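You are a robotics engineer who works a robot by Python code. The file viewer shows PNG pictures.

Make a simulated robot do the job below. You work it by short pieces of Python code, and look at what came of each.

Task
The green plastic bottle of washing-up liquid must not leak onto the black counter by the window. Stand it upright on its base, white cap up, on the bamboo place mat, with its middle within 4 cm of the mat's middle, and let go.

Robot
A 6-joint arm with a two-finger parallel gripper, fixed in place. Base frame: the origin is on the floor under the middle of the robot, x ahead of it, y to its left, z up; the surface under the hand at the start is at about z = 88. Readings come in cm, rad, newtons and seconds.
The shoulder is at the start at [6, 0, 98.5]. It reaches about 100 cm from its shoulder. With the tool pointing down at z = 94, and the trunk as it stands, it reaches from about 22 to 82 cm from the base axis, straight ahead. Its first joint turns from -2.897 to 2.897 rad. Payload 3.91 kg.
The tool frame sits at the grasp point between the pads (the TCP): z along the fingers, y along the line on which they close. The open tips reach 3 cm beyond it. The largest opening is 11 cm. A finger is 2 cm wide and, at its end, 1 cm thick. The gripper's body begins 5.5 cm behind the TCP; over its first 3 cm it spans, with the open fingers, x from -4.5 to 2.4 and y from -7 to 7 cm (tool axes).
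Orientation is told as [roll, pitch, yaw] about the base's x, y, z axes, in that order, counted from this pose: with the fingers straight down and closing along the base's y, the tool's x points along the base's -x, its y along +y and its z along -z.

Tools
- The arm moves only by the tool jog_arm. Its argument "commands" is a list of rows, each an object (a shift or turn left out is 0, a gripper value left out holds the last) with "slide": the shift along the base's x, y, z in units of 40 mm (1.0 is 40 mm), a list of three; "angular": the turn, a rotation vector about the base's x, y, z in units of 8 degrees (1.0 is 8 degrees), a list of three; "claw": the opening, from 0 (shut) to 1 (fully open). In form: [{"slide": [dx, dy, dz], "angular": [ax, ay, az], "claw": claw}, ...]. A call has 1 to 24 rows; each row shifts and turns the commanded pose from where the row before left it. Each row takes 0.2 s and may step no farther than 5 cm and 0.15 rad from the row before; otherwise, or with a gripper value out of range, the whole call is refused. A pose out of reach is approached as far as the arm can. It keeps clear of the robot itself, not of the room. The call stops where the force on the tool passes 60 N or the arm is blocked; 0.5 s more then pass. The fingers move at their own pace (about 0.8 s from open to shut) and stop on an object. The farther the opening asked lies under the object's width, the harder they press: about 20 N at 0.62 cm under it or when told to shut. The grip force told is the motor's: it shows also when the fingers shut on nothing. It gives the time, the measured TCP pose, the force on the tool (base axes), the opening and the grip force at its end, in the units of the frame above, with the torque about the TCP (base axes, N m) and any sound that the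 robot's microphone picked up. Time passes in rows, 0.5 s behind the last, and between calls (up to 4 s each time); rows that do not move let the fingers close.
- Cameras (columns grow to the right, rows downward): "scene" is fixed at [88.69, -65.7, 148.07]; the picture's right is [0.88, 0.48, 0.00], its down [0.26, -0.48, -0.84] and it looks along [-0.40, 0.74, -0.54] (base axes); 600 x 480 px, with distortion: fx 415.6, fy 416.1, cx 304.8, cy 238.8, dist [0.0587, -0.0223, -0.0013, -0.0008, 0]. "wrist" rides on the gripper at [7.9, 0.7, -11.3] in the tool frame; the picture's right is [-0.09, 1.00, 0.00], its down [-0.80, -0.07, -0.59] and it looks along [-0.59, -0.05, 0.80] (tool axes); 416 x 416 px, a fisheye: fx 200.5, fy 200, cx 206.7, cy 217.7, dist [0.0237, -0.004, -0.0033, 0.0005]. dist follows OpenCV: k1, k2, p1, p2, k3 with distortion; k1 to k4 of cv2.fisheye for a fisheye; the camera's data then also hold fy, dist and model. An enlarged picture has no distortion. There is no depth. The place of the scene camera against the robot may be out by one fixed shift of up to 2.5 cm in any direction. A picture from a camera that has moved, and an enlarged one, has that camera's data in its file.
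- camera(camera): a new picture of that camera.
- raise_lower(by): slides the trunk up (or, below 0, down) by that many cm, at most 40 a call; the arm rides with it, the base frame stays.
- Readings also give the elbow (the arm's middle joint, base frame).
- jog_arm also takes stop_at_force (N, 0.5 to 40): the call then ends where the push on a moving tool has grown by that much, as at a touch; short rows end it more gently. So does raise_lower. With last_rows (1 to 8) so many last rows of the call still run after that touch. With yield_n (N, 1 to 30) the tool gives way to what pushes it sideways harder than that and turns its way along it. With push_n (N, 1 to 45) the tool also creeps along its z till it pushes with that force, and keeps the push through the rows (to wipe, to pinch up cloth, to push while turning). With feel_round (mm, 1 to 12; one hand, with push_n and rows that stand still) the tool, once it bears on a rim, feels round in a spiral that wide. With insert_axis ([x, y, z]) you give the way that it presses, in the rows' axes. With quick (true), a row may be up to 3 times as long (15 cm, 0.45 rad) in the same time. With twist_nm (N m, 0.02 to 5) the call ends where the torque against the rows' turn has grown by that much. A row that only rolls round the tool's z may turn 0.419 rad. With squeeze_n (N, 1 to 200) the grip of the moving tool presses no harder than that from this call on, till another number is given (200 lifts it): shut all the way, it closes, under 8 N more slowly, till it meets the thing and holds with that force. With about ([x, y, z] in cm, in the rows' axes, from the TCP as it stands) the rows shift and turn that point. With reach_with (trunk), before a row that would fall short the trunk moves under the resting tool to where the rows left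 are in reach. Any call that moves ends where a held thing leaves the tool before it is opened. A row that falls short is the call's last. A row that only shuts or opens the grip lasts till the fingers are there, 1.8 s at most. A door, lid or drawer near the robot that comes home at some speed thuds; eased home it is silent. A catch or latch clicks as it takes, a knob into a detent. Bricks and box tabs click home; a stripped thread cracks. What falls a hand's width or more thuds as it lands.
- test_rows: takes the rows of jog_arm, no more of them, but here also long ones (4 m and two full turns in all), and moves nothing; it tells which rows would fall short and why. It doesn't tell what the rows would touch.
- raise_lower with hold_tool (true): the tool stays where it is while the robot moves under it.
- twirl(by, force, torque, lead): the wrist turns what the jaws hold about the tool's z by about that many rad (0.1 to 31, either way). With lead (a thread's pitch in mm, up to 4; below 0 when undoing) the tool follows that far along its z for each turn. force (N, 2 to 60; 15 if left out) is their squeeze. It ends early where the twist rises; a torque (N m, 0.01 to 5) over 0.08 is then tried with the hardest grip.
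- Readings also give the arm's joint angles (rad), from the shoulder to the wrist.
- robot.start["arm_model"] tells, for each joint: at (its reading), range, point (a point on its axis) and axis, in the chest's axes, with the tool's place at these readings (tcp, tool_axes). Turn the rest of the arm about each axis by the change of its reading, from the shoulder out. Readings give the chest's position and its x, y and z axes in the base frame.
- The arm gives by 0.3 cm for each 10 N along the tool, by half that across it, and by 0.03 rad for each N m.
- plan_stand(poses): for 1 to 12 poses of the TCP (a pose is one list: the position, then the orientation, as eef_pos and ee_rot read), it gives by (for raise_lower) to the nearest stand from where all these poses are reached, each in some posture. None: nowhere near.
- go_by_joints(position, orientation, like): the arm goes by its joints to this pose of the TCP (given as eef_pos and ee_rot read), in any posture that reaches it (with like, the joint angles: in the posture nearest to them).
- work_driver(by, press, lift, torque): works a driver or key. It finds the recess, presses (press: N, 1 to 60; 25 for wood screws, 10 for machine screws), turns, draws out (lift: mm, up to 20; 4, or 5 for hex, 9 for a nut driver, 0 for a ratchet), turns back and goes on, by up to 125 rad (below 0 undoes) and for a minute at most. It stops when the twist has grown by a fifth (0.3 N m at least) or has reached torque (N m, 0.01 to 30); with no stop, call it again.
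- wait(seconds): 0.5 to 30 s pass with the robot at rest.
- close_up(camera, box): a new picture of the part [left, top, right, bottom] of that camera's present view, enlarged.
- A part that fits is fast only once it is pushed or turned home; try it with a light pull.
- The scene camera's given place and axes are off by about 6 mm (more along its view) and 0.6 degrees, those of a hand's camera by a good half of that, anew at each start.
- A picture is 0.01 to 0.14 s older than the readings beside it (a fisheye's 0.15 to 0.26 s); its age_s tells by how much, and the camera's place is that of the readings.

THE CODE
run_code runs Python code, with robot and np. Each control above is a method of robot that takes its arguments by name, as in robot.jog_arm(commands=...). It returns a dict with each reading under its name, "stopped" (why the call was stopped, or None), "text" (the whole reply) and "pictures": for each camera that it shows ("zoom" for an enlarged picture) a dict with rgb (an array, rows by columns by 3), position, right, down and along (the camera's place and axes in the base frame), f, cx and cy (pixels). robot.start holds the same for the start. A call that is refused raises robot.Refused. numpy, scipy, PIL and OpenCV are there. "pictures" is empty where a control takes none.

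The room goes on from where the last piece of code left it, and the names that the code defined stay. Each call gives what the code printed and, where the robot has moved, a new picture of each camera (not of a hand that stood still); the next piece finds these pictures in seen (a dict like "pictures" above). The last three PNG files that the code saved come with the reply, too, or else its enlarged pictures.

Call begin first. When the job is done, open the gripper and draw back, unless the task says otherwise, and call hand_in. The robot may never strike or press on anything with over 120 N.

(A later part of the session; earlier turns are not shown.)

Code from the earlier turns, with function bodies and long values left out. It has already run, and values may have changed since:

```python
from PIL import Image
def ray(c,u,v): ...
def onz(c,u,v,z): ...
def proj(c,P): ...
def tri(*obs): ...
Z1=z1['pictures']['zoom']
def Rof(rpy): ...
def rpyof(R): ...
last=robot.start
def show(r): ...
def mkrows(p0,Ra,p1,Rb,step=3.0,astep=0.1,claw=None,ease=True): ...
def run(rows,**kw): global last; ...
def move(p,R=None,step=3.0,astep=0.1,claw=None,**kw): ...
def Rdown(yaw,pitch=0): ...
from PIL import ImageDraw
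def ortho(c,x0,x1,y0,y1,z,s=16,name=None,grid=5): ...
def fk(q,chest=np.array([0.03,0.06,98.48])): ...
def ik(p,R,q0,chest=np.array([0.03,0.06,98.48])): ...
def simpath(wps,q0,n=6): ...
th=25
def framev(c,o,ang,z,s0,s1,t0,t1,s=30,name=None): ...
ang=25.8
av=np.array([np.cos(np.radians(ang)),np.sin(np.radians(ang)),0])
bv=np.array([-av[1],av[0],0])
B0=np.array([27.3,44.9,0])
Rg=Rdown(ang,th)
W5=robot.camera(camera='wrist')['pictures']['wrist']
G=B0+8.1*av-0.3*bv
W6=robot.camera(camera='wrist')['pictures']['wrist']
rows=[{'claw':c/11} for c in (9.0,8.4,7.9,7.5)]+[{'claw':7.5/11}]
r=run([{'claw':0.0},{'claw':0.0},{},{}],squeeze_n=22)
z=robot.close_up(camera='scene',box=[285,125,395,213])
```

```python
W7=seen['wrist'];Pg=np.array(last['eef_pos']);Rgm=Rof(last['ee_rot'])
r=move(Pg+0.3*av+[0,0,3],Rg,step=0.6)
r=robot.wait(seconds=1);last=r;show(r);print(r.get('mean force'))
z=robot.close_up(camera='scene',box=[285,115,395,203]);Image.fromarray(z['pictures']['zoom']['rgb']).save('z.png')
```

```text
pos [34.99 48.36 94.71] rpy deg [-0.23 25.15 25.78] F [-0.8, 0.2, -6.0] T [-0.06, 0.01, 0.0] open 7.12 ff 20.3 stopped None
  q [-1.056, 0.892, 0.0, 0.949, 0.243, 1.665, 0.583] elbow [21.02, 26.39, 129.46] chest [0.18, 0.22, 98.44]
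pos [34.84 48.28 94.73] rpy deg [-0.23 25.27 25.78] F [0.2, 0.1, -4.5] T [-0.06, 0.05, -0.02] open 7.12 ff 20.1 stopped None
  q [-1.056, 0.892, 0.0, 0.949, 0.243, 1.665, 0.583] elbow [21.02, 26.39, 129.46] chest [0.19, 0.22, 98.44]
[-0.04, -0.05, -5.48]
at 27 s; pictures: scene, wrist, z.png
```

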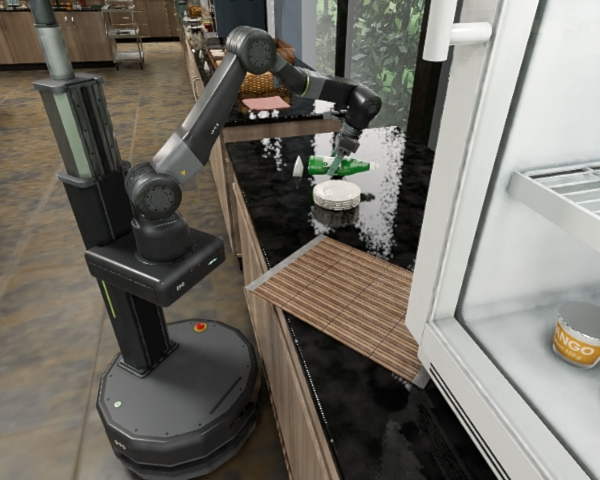

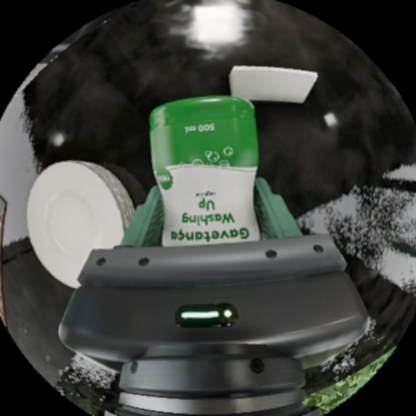

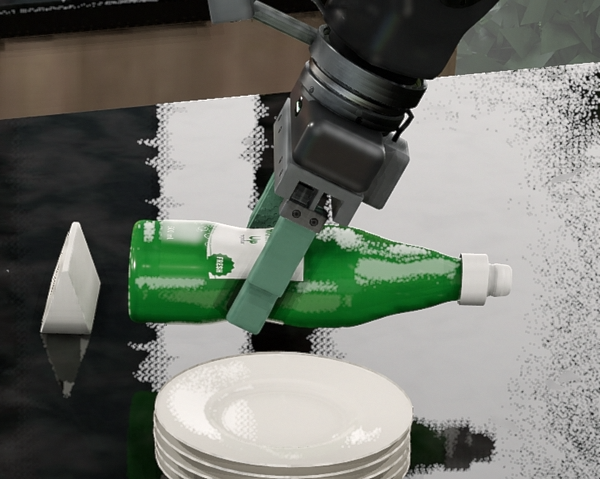

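```python
Rp=Rdown(42,th-90)
wps=[(last['eef_pos'],Rg),([36,48.8,102],Rdown(ang,22)),([43,46,109],Rdown(32,-5)),([57,22,108],Rdown(44,-35)),([64.5,-1.2,105],Rp)]
simpath(wps,last['joint angles'],4)
r=move(*wps[1],step=1.2,astep=0.05)
r=move(*wps[2],step=1.5,astep=0.05)
```

```text
[35.13 48.41 96.55] [-1.06  0.88  0.    0.93  0.24  1.69  0.59] c0.00 elb [ 20.72  25.97 129.87] wr [ 42.7   52.07 115.24]
[35.42 48.54 98.37] [-1.06  0.86  0.    0.9   0.23  1.72  0.6 ] c0.00 elb [ 20.48  25.5  130.36] wr [ 42.77  52.1  117.17]
[ 35.71  48.67 100.18] [-1.06  0.84  0.    0.87  0.23  1.75  0.61] c0.00 elb [ 20.26  25.08 130.79] wr [ 42.84  52.12 119.09]
[ 36.   48.8 102. ] [-1.06  0.83  0.    0.84  0.22  1.78  0.62] c0.00 elb [ 20.07  24.7  131.16] wr [ 42.91  52.14 121.01]

[ 37.75  48.1  103.75] [-1.05  0.78  0.    0.88  0.15  1.7   0.57] c0.00 elb [ 19.37  23.07 132.62] wr [ 42.58  50.49 123.53]
[ 39.5  47.4 105.5] [-1.04  0.73  0.    0.92  0.08  1.62  0.53] c0.00 elb [ 18.65  21.42 133.94] wr [ 42.21  48.75 125.78]
[ 41.25  46.7  107.25] [-1.03  0.68  0.    0.96  0.02  1.53  0.5 ] c0.00 elb [ 17.93  19.75 135.14] wr [ 41.83  46.93 127.74]
[ 43.  46. 109.] [-1.02  0.63  0.    1.   -0.04  1.44  0.46] c0.00 elb [ 17.23  18.09 136.2 ] wr [ 41.48  45.05 129.42]

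[ 46.5   40.   108.75] [-0.91  0.52  0.    1.19 -0.06  1.22  0.32] c0.00 elb [ 16.47  13.49 138.29] wr [ 42.98  37.29 128.76]
[ 50.   34.  108.5] [-0.79  0.44  0.    1.33 -0.04  1.02  0.14] c0.00 elb [ 15.78   9.72 139.54] wr [ 44.63  29.47 127.76]
[ 53.5   28.   108.25] [-0.63  0.39  0.    1.42  0.06  0.86 -0.11] c0.00 elb [ 15.47   6.89 140.18] wr [ 46.47  21.64 126.43]
[ 57.  22. 108.] [-0.46  0.37  0.    1.45  0.26  0.75 -0.45] c0.00 elb [ 16.01   4.86 140.34] wr [ 48.53  13.83 124.79]

[ 58.88  16.2  107.25] [-0.29  0.37  0.    1.49  0.52  0.67 -0.78] c0.00 elb [ 16.32   3.   140.44] wr [ 48.8    6.69 122.36]
[ 60.75  10.4  106.5 ] [-0.1   0.39  0.    1.49  0.83  0.68 -1.17] c0.00 elb [ 17.77   1.09 140.15] wr [ 49.23  -0.28 119.67]
[ 62.62   4.6  105.75] [ 0.09  0.45  0.    1.47  1.11  0.77 -1.51] c0.00 elb [ 20.22  -1.37 139.37] wr [ 49.85  -7.06 116.76]
[ 64.5  -1.2 105. ] [ 0.26  0.54  0.    1.43  1.31  0.9  -1.75] c0.00 elb [ 23.22  -4.6  137.97] wr [ 50.68 -13.62 113.66]

pos [ 36.09  48.86 102.18] rpy deg [ 0.17 22.   25.61] F [-0.4, -0.6, -5.2] T [-0.02, 0.05, 0.01] open 7.12 ff 20.7 stopped None
  q [-1.052, 0.826, 0.0, 0.85, 0.222, 1.777, 0.616] elbow [20.17, 24.39, 131.3] chest [0.18, 0.21, 98.44]
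pos [ 42.88  46.06 108.75] rpy deg [ 0.11 -4.98 31.8 ] F [-0.1, -0.1, -5.9] T [-0.05, 0.06, 0.03] open 7.12 ff 20.2 stopped None
  q [-1.018, 0.625, 0.0, 1.011, -0.04, 1.426, 0.466] elbow [17.1, 17.98, 136.43] chest [0.18, 0.18, 98.44]
at 32 s; pictures: scene, wrist
```

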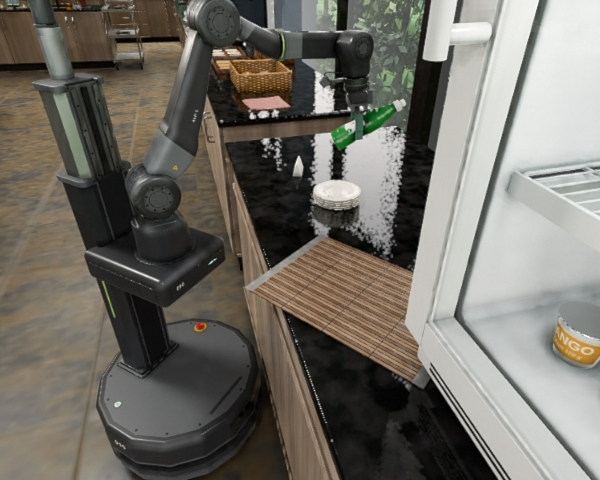

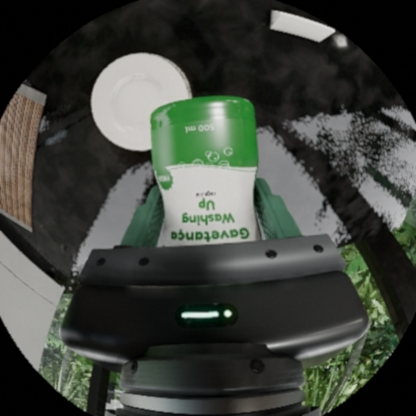

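```python
r=move(*wps[3],step=2.0,astep=0.05)
if not r['stopped']:
    r=move([64.2,-1.5,104],Rp,step=2.0,astep=0.05)
z=robot.close_up(camera='scene',box=[260,130,460,330]);Z6=z['pictures']['zoom'];Image.fromarray(Z6['rgb']).save('z.png')
```

```text
pos [ 57.17  21.88 108.08] rpy deg [ -0.46 -35.01  44.4 ] F [1.1, 0.0, -5.2] T [-0.07, 0.07, 0.01] open 7.12 ff 20.1 stopped None
  q [-0.452, 0.372, 0.0, 1.449, 0.258, 0.747, -0.459] elbow [15.86, 4.88, 140.27] chest [0.12, 0.15, 98.57]
pos [ 64.08  -1.52 104.12] rpy deg [  0.46 -65.09  41.65] F [0.4, 0.4, -5.9] T [-0.01, 0.04, 0.0] open 7.12 ff 19.9 stopped None
  q [0.274, 0.546, 0.0, 1.447, 1.335, 0.913, -1.782] elbow [23.58, -4.81, 137.92] chest [0.16, -0.05, 98.53]
at 39 s; pictures: scene, wrist, z.png
```

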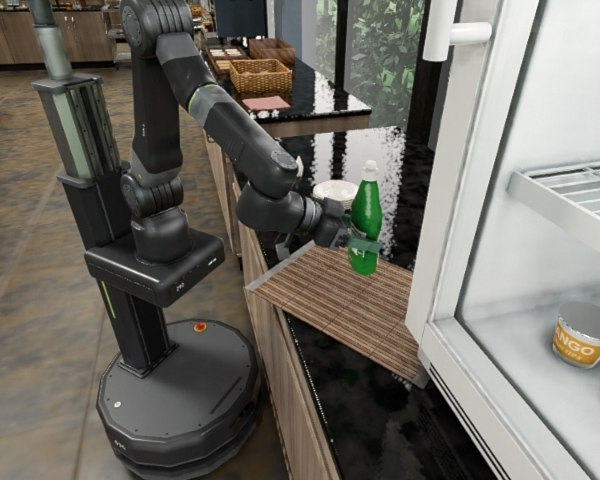

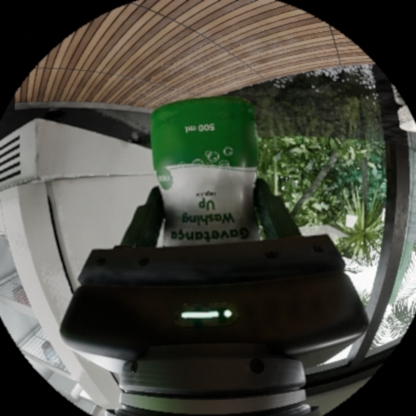

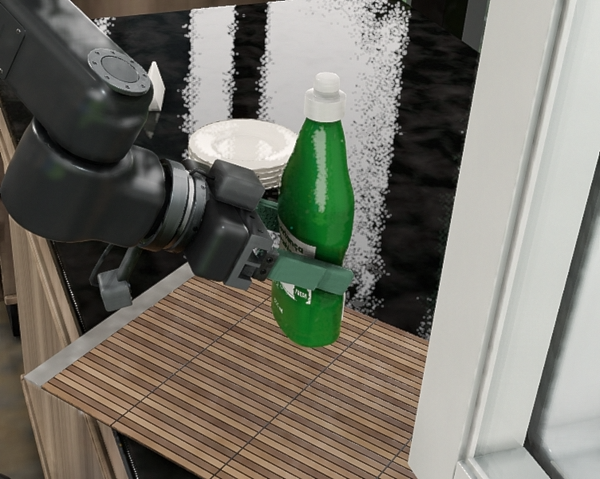

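```python
bt=Rgm.T@(np.array([27.3,44.9,90.3])-Pg); at=Rgm.T@av
def bottle():
    R=Rof(last['ee_rot']);return np.array(last['eef_pos'])+R@bt,R@at
b,a=bottle();print('base',b,'axis',a.round(3),np.degrees(np.arccos(a[2])))
off=np.array([0.4,2.3,0])
im=Image.fromarray(Z6['rgb']).resize((1200,960),Image.BICUBIC);d=ImageDraw.Draw(im)
top=np.array([326.5,76.])
o,dd=ray(Z6,*top);Pt=o+dd*((b[2]+22.9-o[2])/dd[2]);print('top from scene',Pt)
uv=proj(Z6,[Pt,Pt-[0,0,22.9]])*2;d.line([tuple(uv[0]),tuple(uv[1])],fill=(255,0,0))
h=np.array([np.cos(np.radians(42)),np.sin(np.radians(42)),0]);g=np.array([-h[1],h[0],0])
t=np.linspace(0,2*np.pi,60);se=lambda x:np.sign(x)*abs(x)**0.7
ring=Pt-[0,0,22.6]+np.outer(2.3*se(np.cos(t)),h)+np.outer(4*se(np.sin(t)),g)
d.line([tuple(x) for x in proj(Z6,ring)*2],fill=(255,255,0))
im.crop((400,100,900,760)).save('z.png')
print(np.abs(seen['wrist']['rgb'].astype(int)-W7['rgb']).mean())
Image.fromarray(np.hstack([W7['rgb'][80:260,130:290],seen['wrist']['rgb'][80:260,130:290]])).resize((1280,720),Image.BICUBIC).save('cmp.png')
```

```text
base [64.99 -0.28 96.06] axis [ 0.   -0.01  1.  ] 0.39331435117566327
top from scene [ 65.26   1.73 118.96]
52.51365068725345
at 39 s; pictures: z.png, cmp.png
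```

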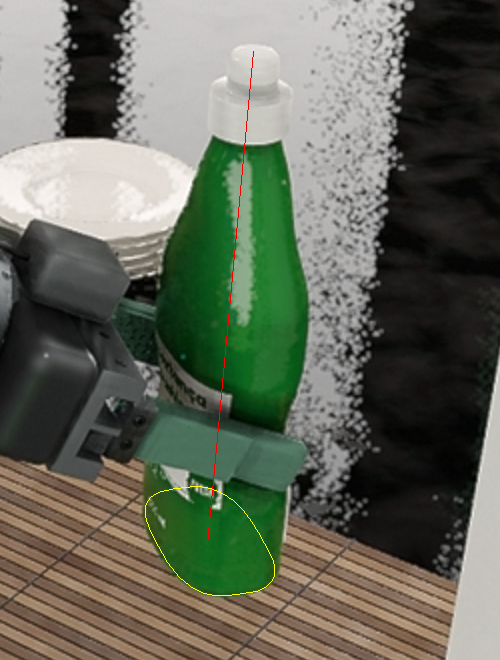

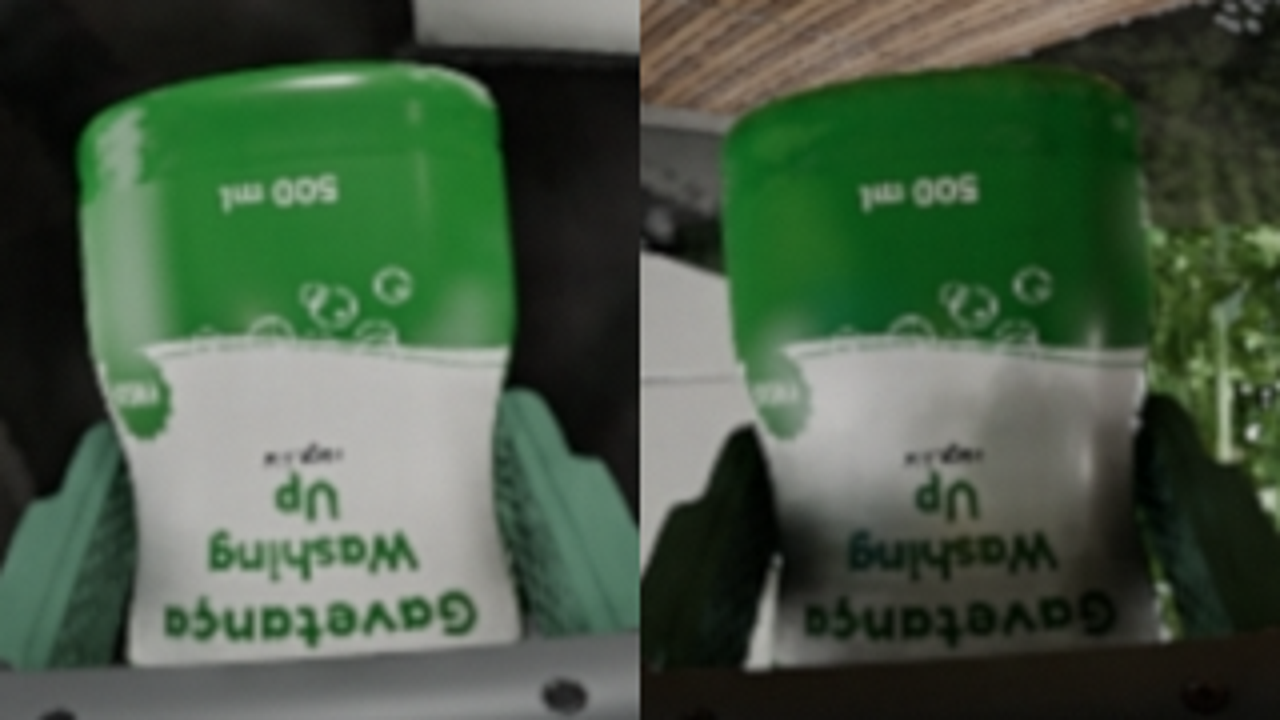

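```python
r=move([64.35,-1.6,98.2],Rp,step=1.0,astep=0.05)
print(bottle())
r=run([{'slide':[0,0,-0.15/4]} for _ in range(18)],stop_at_force=4)
print(bottle())
r=robot.wait(seconds=1);last=r;show(r);print(r.get('mean force'))
z=robot.close_up(camera='scene',box=[260,170,460,370]);Z6=z['pictures']['zoom'];Image.fromarray(Z6['rgb']).save('z.png')
```

```text
pos [64.41 -1.48 98.29] rpy deg [  0.52 -65.2   41.65] F [-0.3, 0.7, -4.7] T [-0.05, 0.03, 0.02] open 7.12 ff 19.8 stopped None
  q [0.286, 0.654, 0.0, 1.477, 1.438, 0.897, -1.958] elbow [27.13, -6.12, 135.83] chest [0.18, -0.06, 98.53]
(array([65.33, -0.23, 90.24]), array([ 0.  , -0.01,  1.  ]))
pos [64.36 -1.63 96.25] rpy deg [  0.46 -65.2   41.77] F [-1.2, -0.4, -4.8] T [-0.04, -0.05, -0.04] open 7.12 ff 19.9 stopped stopped in row 15: the force on the tool changed by as much as was asked; the commanded pose now lies on the row's line, as far along as the tool got
  q [0.293, 0.689, 0.0, 1.487, 1.471, 0.897, -2.019] elbow [28.5, -6.59, 134.57] chest [0.18, -0.07, 98.52]
(array([65.28, -0.38, 88.2 ]), array([ 0.  , -0.01,  1.  ]))
pos [64.38 -1.49 96.3 ] rpy deg [  0.69 -65.15  41.6 ] F [0.1, 0.2, -4.3] T [-0.04, 0.07, -0.01] open 7.12 ff 19.7 stopped None
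  q [0.291, 0.689, 0.0, 1.485, 1.471, 0.897, -2.016] elbow [28.34, -6.72, 134.87] chest [0.18, -0.06, 98.53]
[-0.08, -0.1, -4.89]
at 46 s; pictures: scene, wrist, z.png
```

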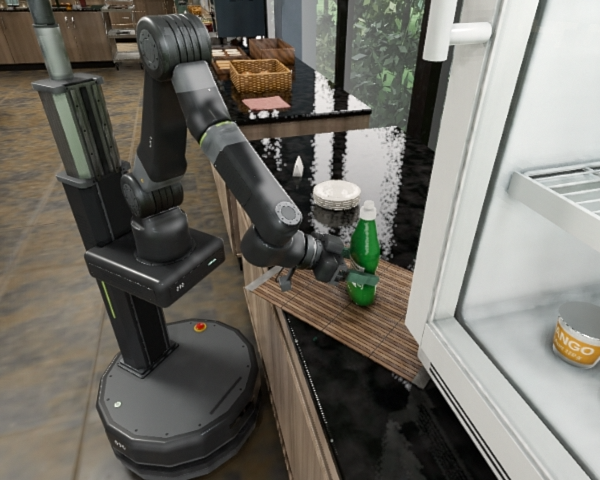

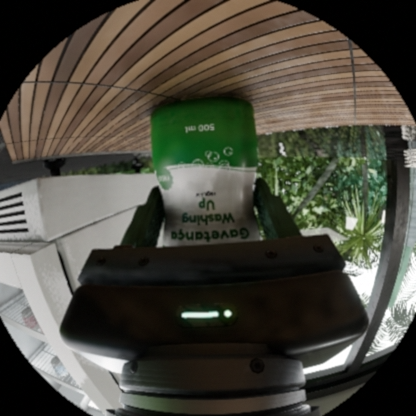

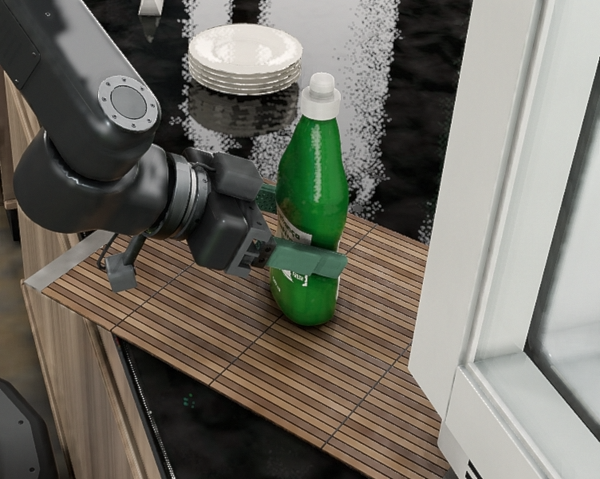

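```python
for i in range(4):
    r=run([{'slide':[0,0,-0.08/4]},{},{},{},{}])
    mf=r.get('mean force');print(mf)
    if mf[2]>-1.2: break
```

```text
pos [64.36 -1.48 96.29] rpy deg [  0.11 -65.26  42.06] F [1.2, 0.6, -1.7] T [-0.07, -0.06, 0.01] open 7.12 ff 19.8 stopped None
  q [0.291, 0.691, 0.0, 1.485, 1.475, 0.897, -2.021] elbow [28.42, -6.45, 134.91] chest [0.16, -0.06, 98.53]
[0.27, -0.1, -2.24]
pos [64.34 -1.5  96.28] rpy deg [  0.06 -65.43  42.06] F [-0.7, 1.4, 4.7] T [0.0, -0.04, 0.03] open 7.12 ff 20.4 stopped None
  q [0.293, 0.693, 0.0, 1.485, 1.477, 0.899, -2.025] elbow [28.63, -6.91, 134.68] chest [0.15, 0.03, 98.43]
[-0.35, 1.41, 4.79]
at 48 s; pictures: scene, wrist
```

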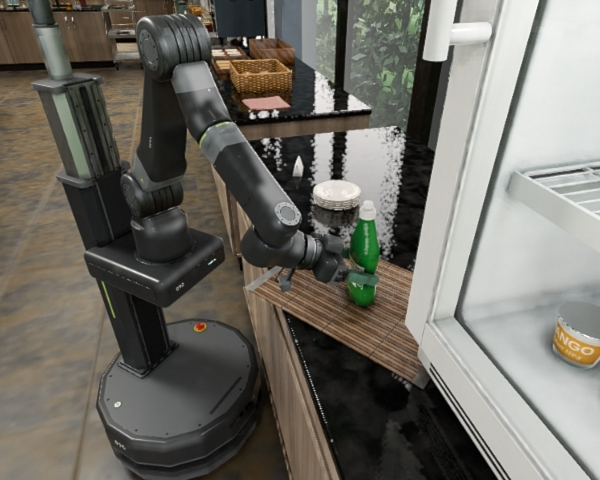

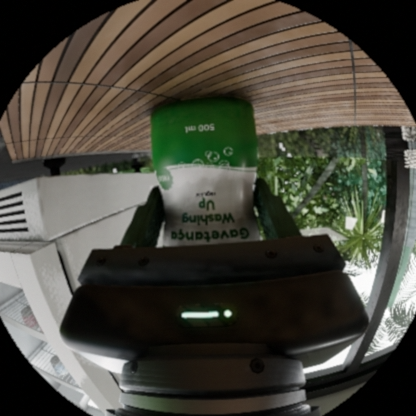

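```python
r=run([{'claw':c/11} for c in (7.0,7.4,7.4,7.8,8.3,9.0,10,11)]+[{},{},{}])
print(r['text'])
z=robot.close_up(camera='scene',box=[260,170,460,370]);Z6=z['pictures']['zoom'];Image.fromarray(Z6['rgb']).save('z.png')
```

```text
pos [64.41 -1.54 96.31] rpy deg [ -0.34 -65.09  42.57] F [0.1, -0.8, -0.5] T [-0.02, 0.03, -0.02] open 11.0 ff 0.0 stopped None
  q [0.29, 0.688, 0.0, 1.487, 1.471, 0.894, -2.021] elbow [28.63, -6.68, 134.8] chest [0.19, 0.01, 98.43]
clock: 51.8
eef_pos: [64.41, -1.54, 96.31]
ee_rot: [-0.006, -1.136, 0.743]
wrist_force: [0.1, -0.8, -0.5]
mean force: [0.05, -0.02, -0.52]
wrist_torque: [-0.02, 0.03, -0.02]
opening: 11.0
finger_force: 0.0
joint angles: [0.29, 0.688, 0.0, 1.487, 1.471, 0.894, -2.021]
elbow: [28.63, -6.68, 134.8]
joints allow a turn about the tool's z of: [4.887, -0.873]
trunk travel left (down, up): [-40.0, 14.0]
chest position: [0.19, 0.01, 98.43]
chest axes: [[1.0, 0.0, -0.0012], [0.0, 1.0, 0.0004], [0.0012, -0.0004, 1.0]]
at 52 s; pictures: scene, wrist, z.png
```

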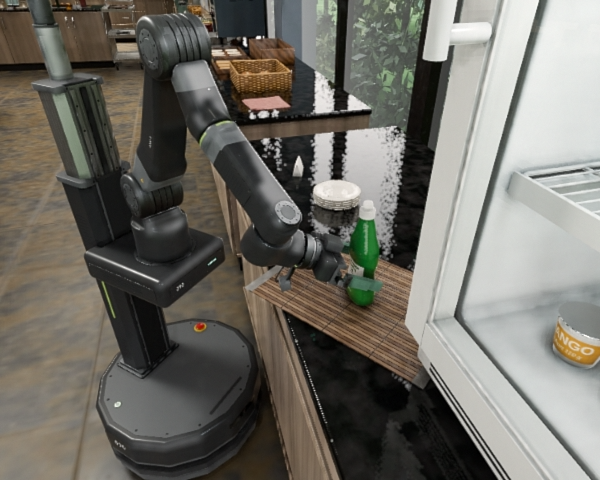

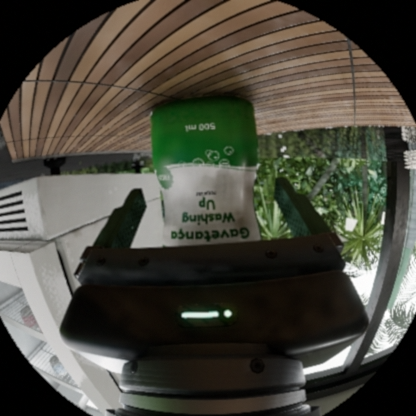

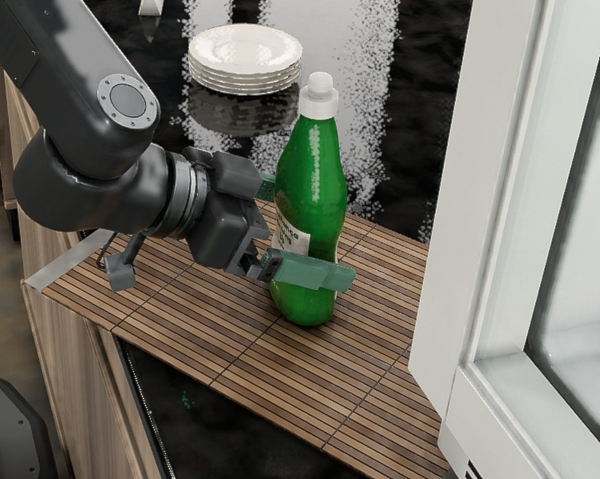

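```python
P=np.array(last['eef_pos']);R=Rof(last['ee_rot'])
r=move(P-11*R[:,2],R,step=1.2,stop_at_force=6)
if not r['stopped']:
    r=move([52,-12,118],Rdown(42,-35),step=2.5,astep=0.07)
r=robot.wait(seconds=3);last=r
W8=robot.camera(camera='wrist')['pictures']['wrist']
z=robot.close_up(camera='scene',box=[220,140,490,400]);Z7=z['pictures']['zoom'];Image.fromarray(Z7['rgb']).save('z.png')
ortho(W8,35,100,-30,35,88.3,12,'o2.png')
```

```text
pos [ 56.97  -8.25 100.65] rpy deg [ -0.23 -65.15  42.51] F [0.1, 0.5, 0.0] T [0.0, 0.02, -0.02] open 11.0 ff 0.1 stopped None
  q [0.475, 0.538, 0.0, 1.587, 1.351, 1.054, -1.99] elbow [21.98, -8.23, 137.8] chest [0.16, -0.01, 98.43]
pos [ 51.99 -11.91 118.06] rpy deg [  0.06 -35.12  41.77] F [-0.5, 0.3, 0.9] T [0.0, 0.0, -0.01] open 11.0 ff 0.0 stopped None
  q [0.358, 0.237, 0.0, 1.283, 0.55, 1.344, -1.136] elbow [10.87, -1.82, 141.51] chest [0.13, 0.01, 98.43]
at 62 s; pictures: scene, wrist, z.png, o2.png
```

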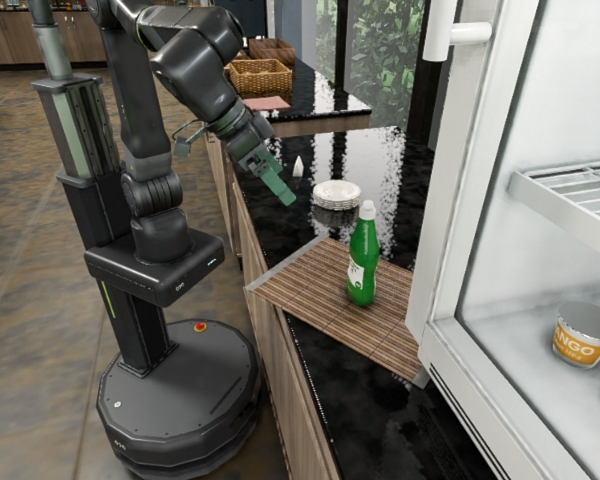

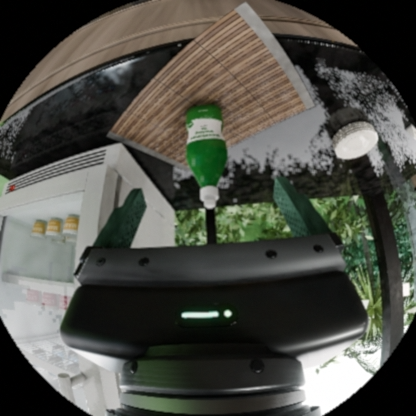

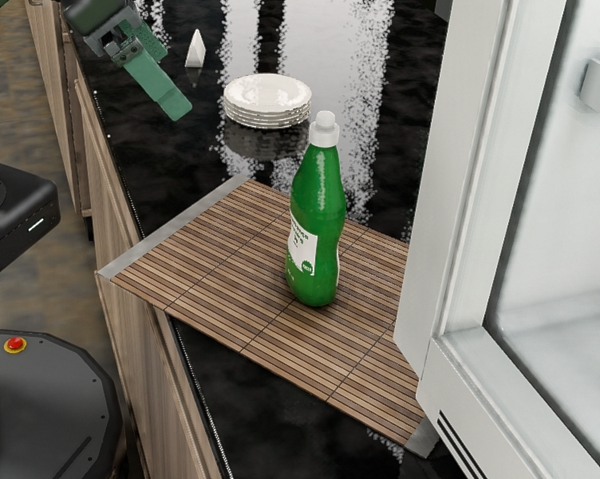

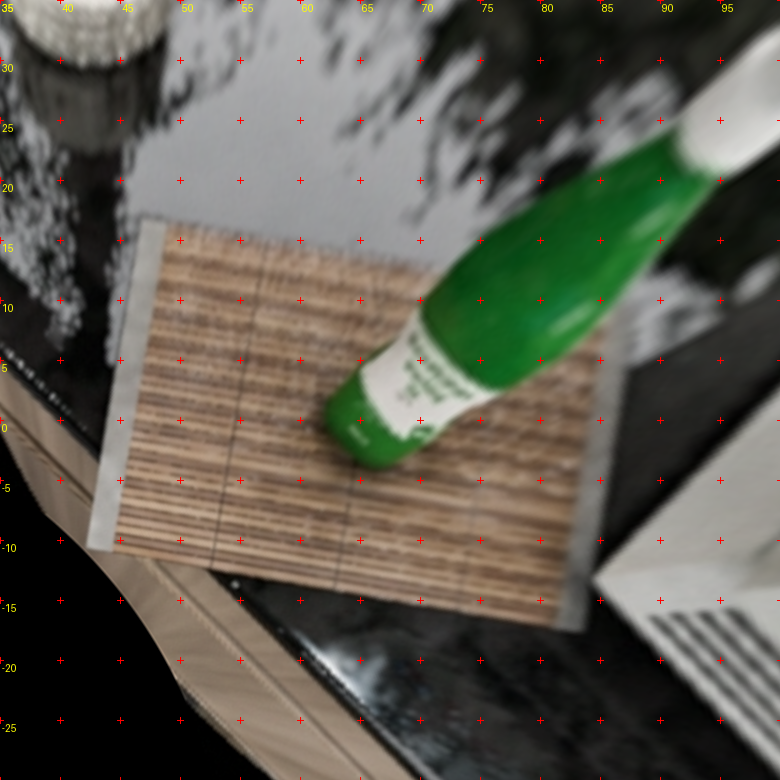

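```python
mid_s=(onz(Z7,244,175,88.3)+onz(Z7,425,457,88.3))/2
cap_s=onz(Z7,325,115,88.3+22.9)
print('scene: mat',mid_s,'cap',cap_s,'off',np.linalg.norm((mid_s-cap_s)[:2]))
mid_w=np.mean([[46.8,16.9],[83.6,-17.6],[42.2,-10.6],[88.2,9.9]],0);print('wrist mat',mid_w,'base',[65.3,-0.3])
z=robot.close_up(camera='scene',box=[270,125,410,237])
Image.fromarray(np.hstack([Z1['rgb'],z['pictures']['zoom']['rgb']])).save('cmp.png')
```

```text
scene: mat [66.03  1.83 88.3 ] cap [ 65.67   1.07 111.2 ] off 0.8424890840161127
wrist mat [65.2  -0.35] base [65.3, -0.3]
at 62 s; pictures: cmp.png
```

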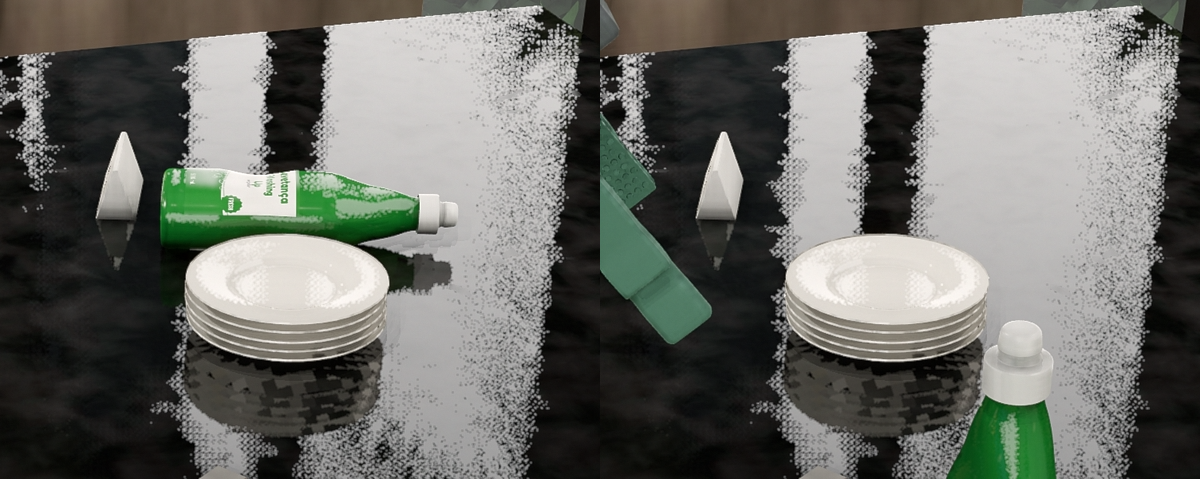

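Request:
hand_in()

```text
Handed in.
```

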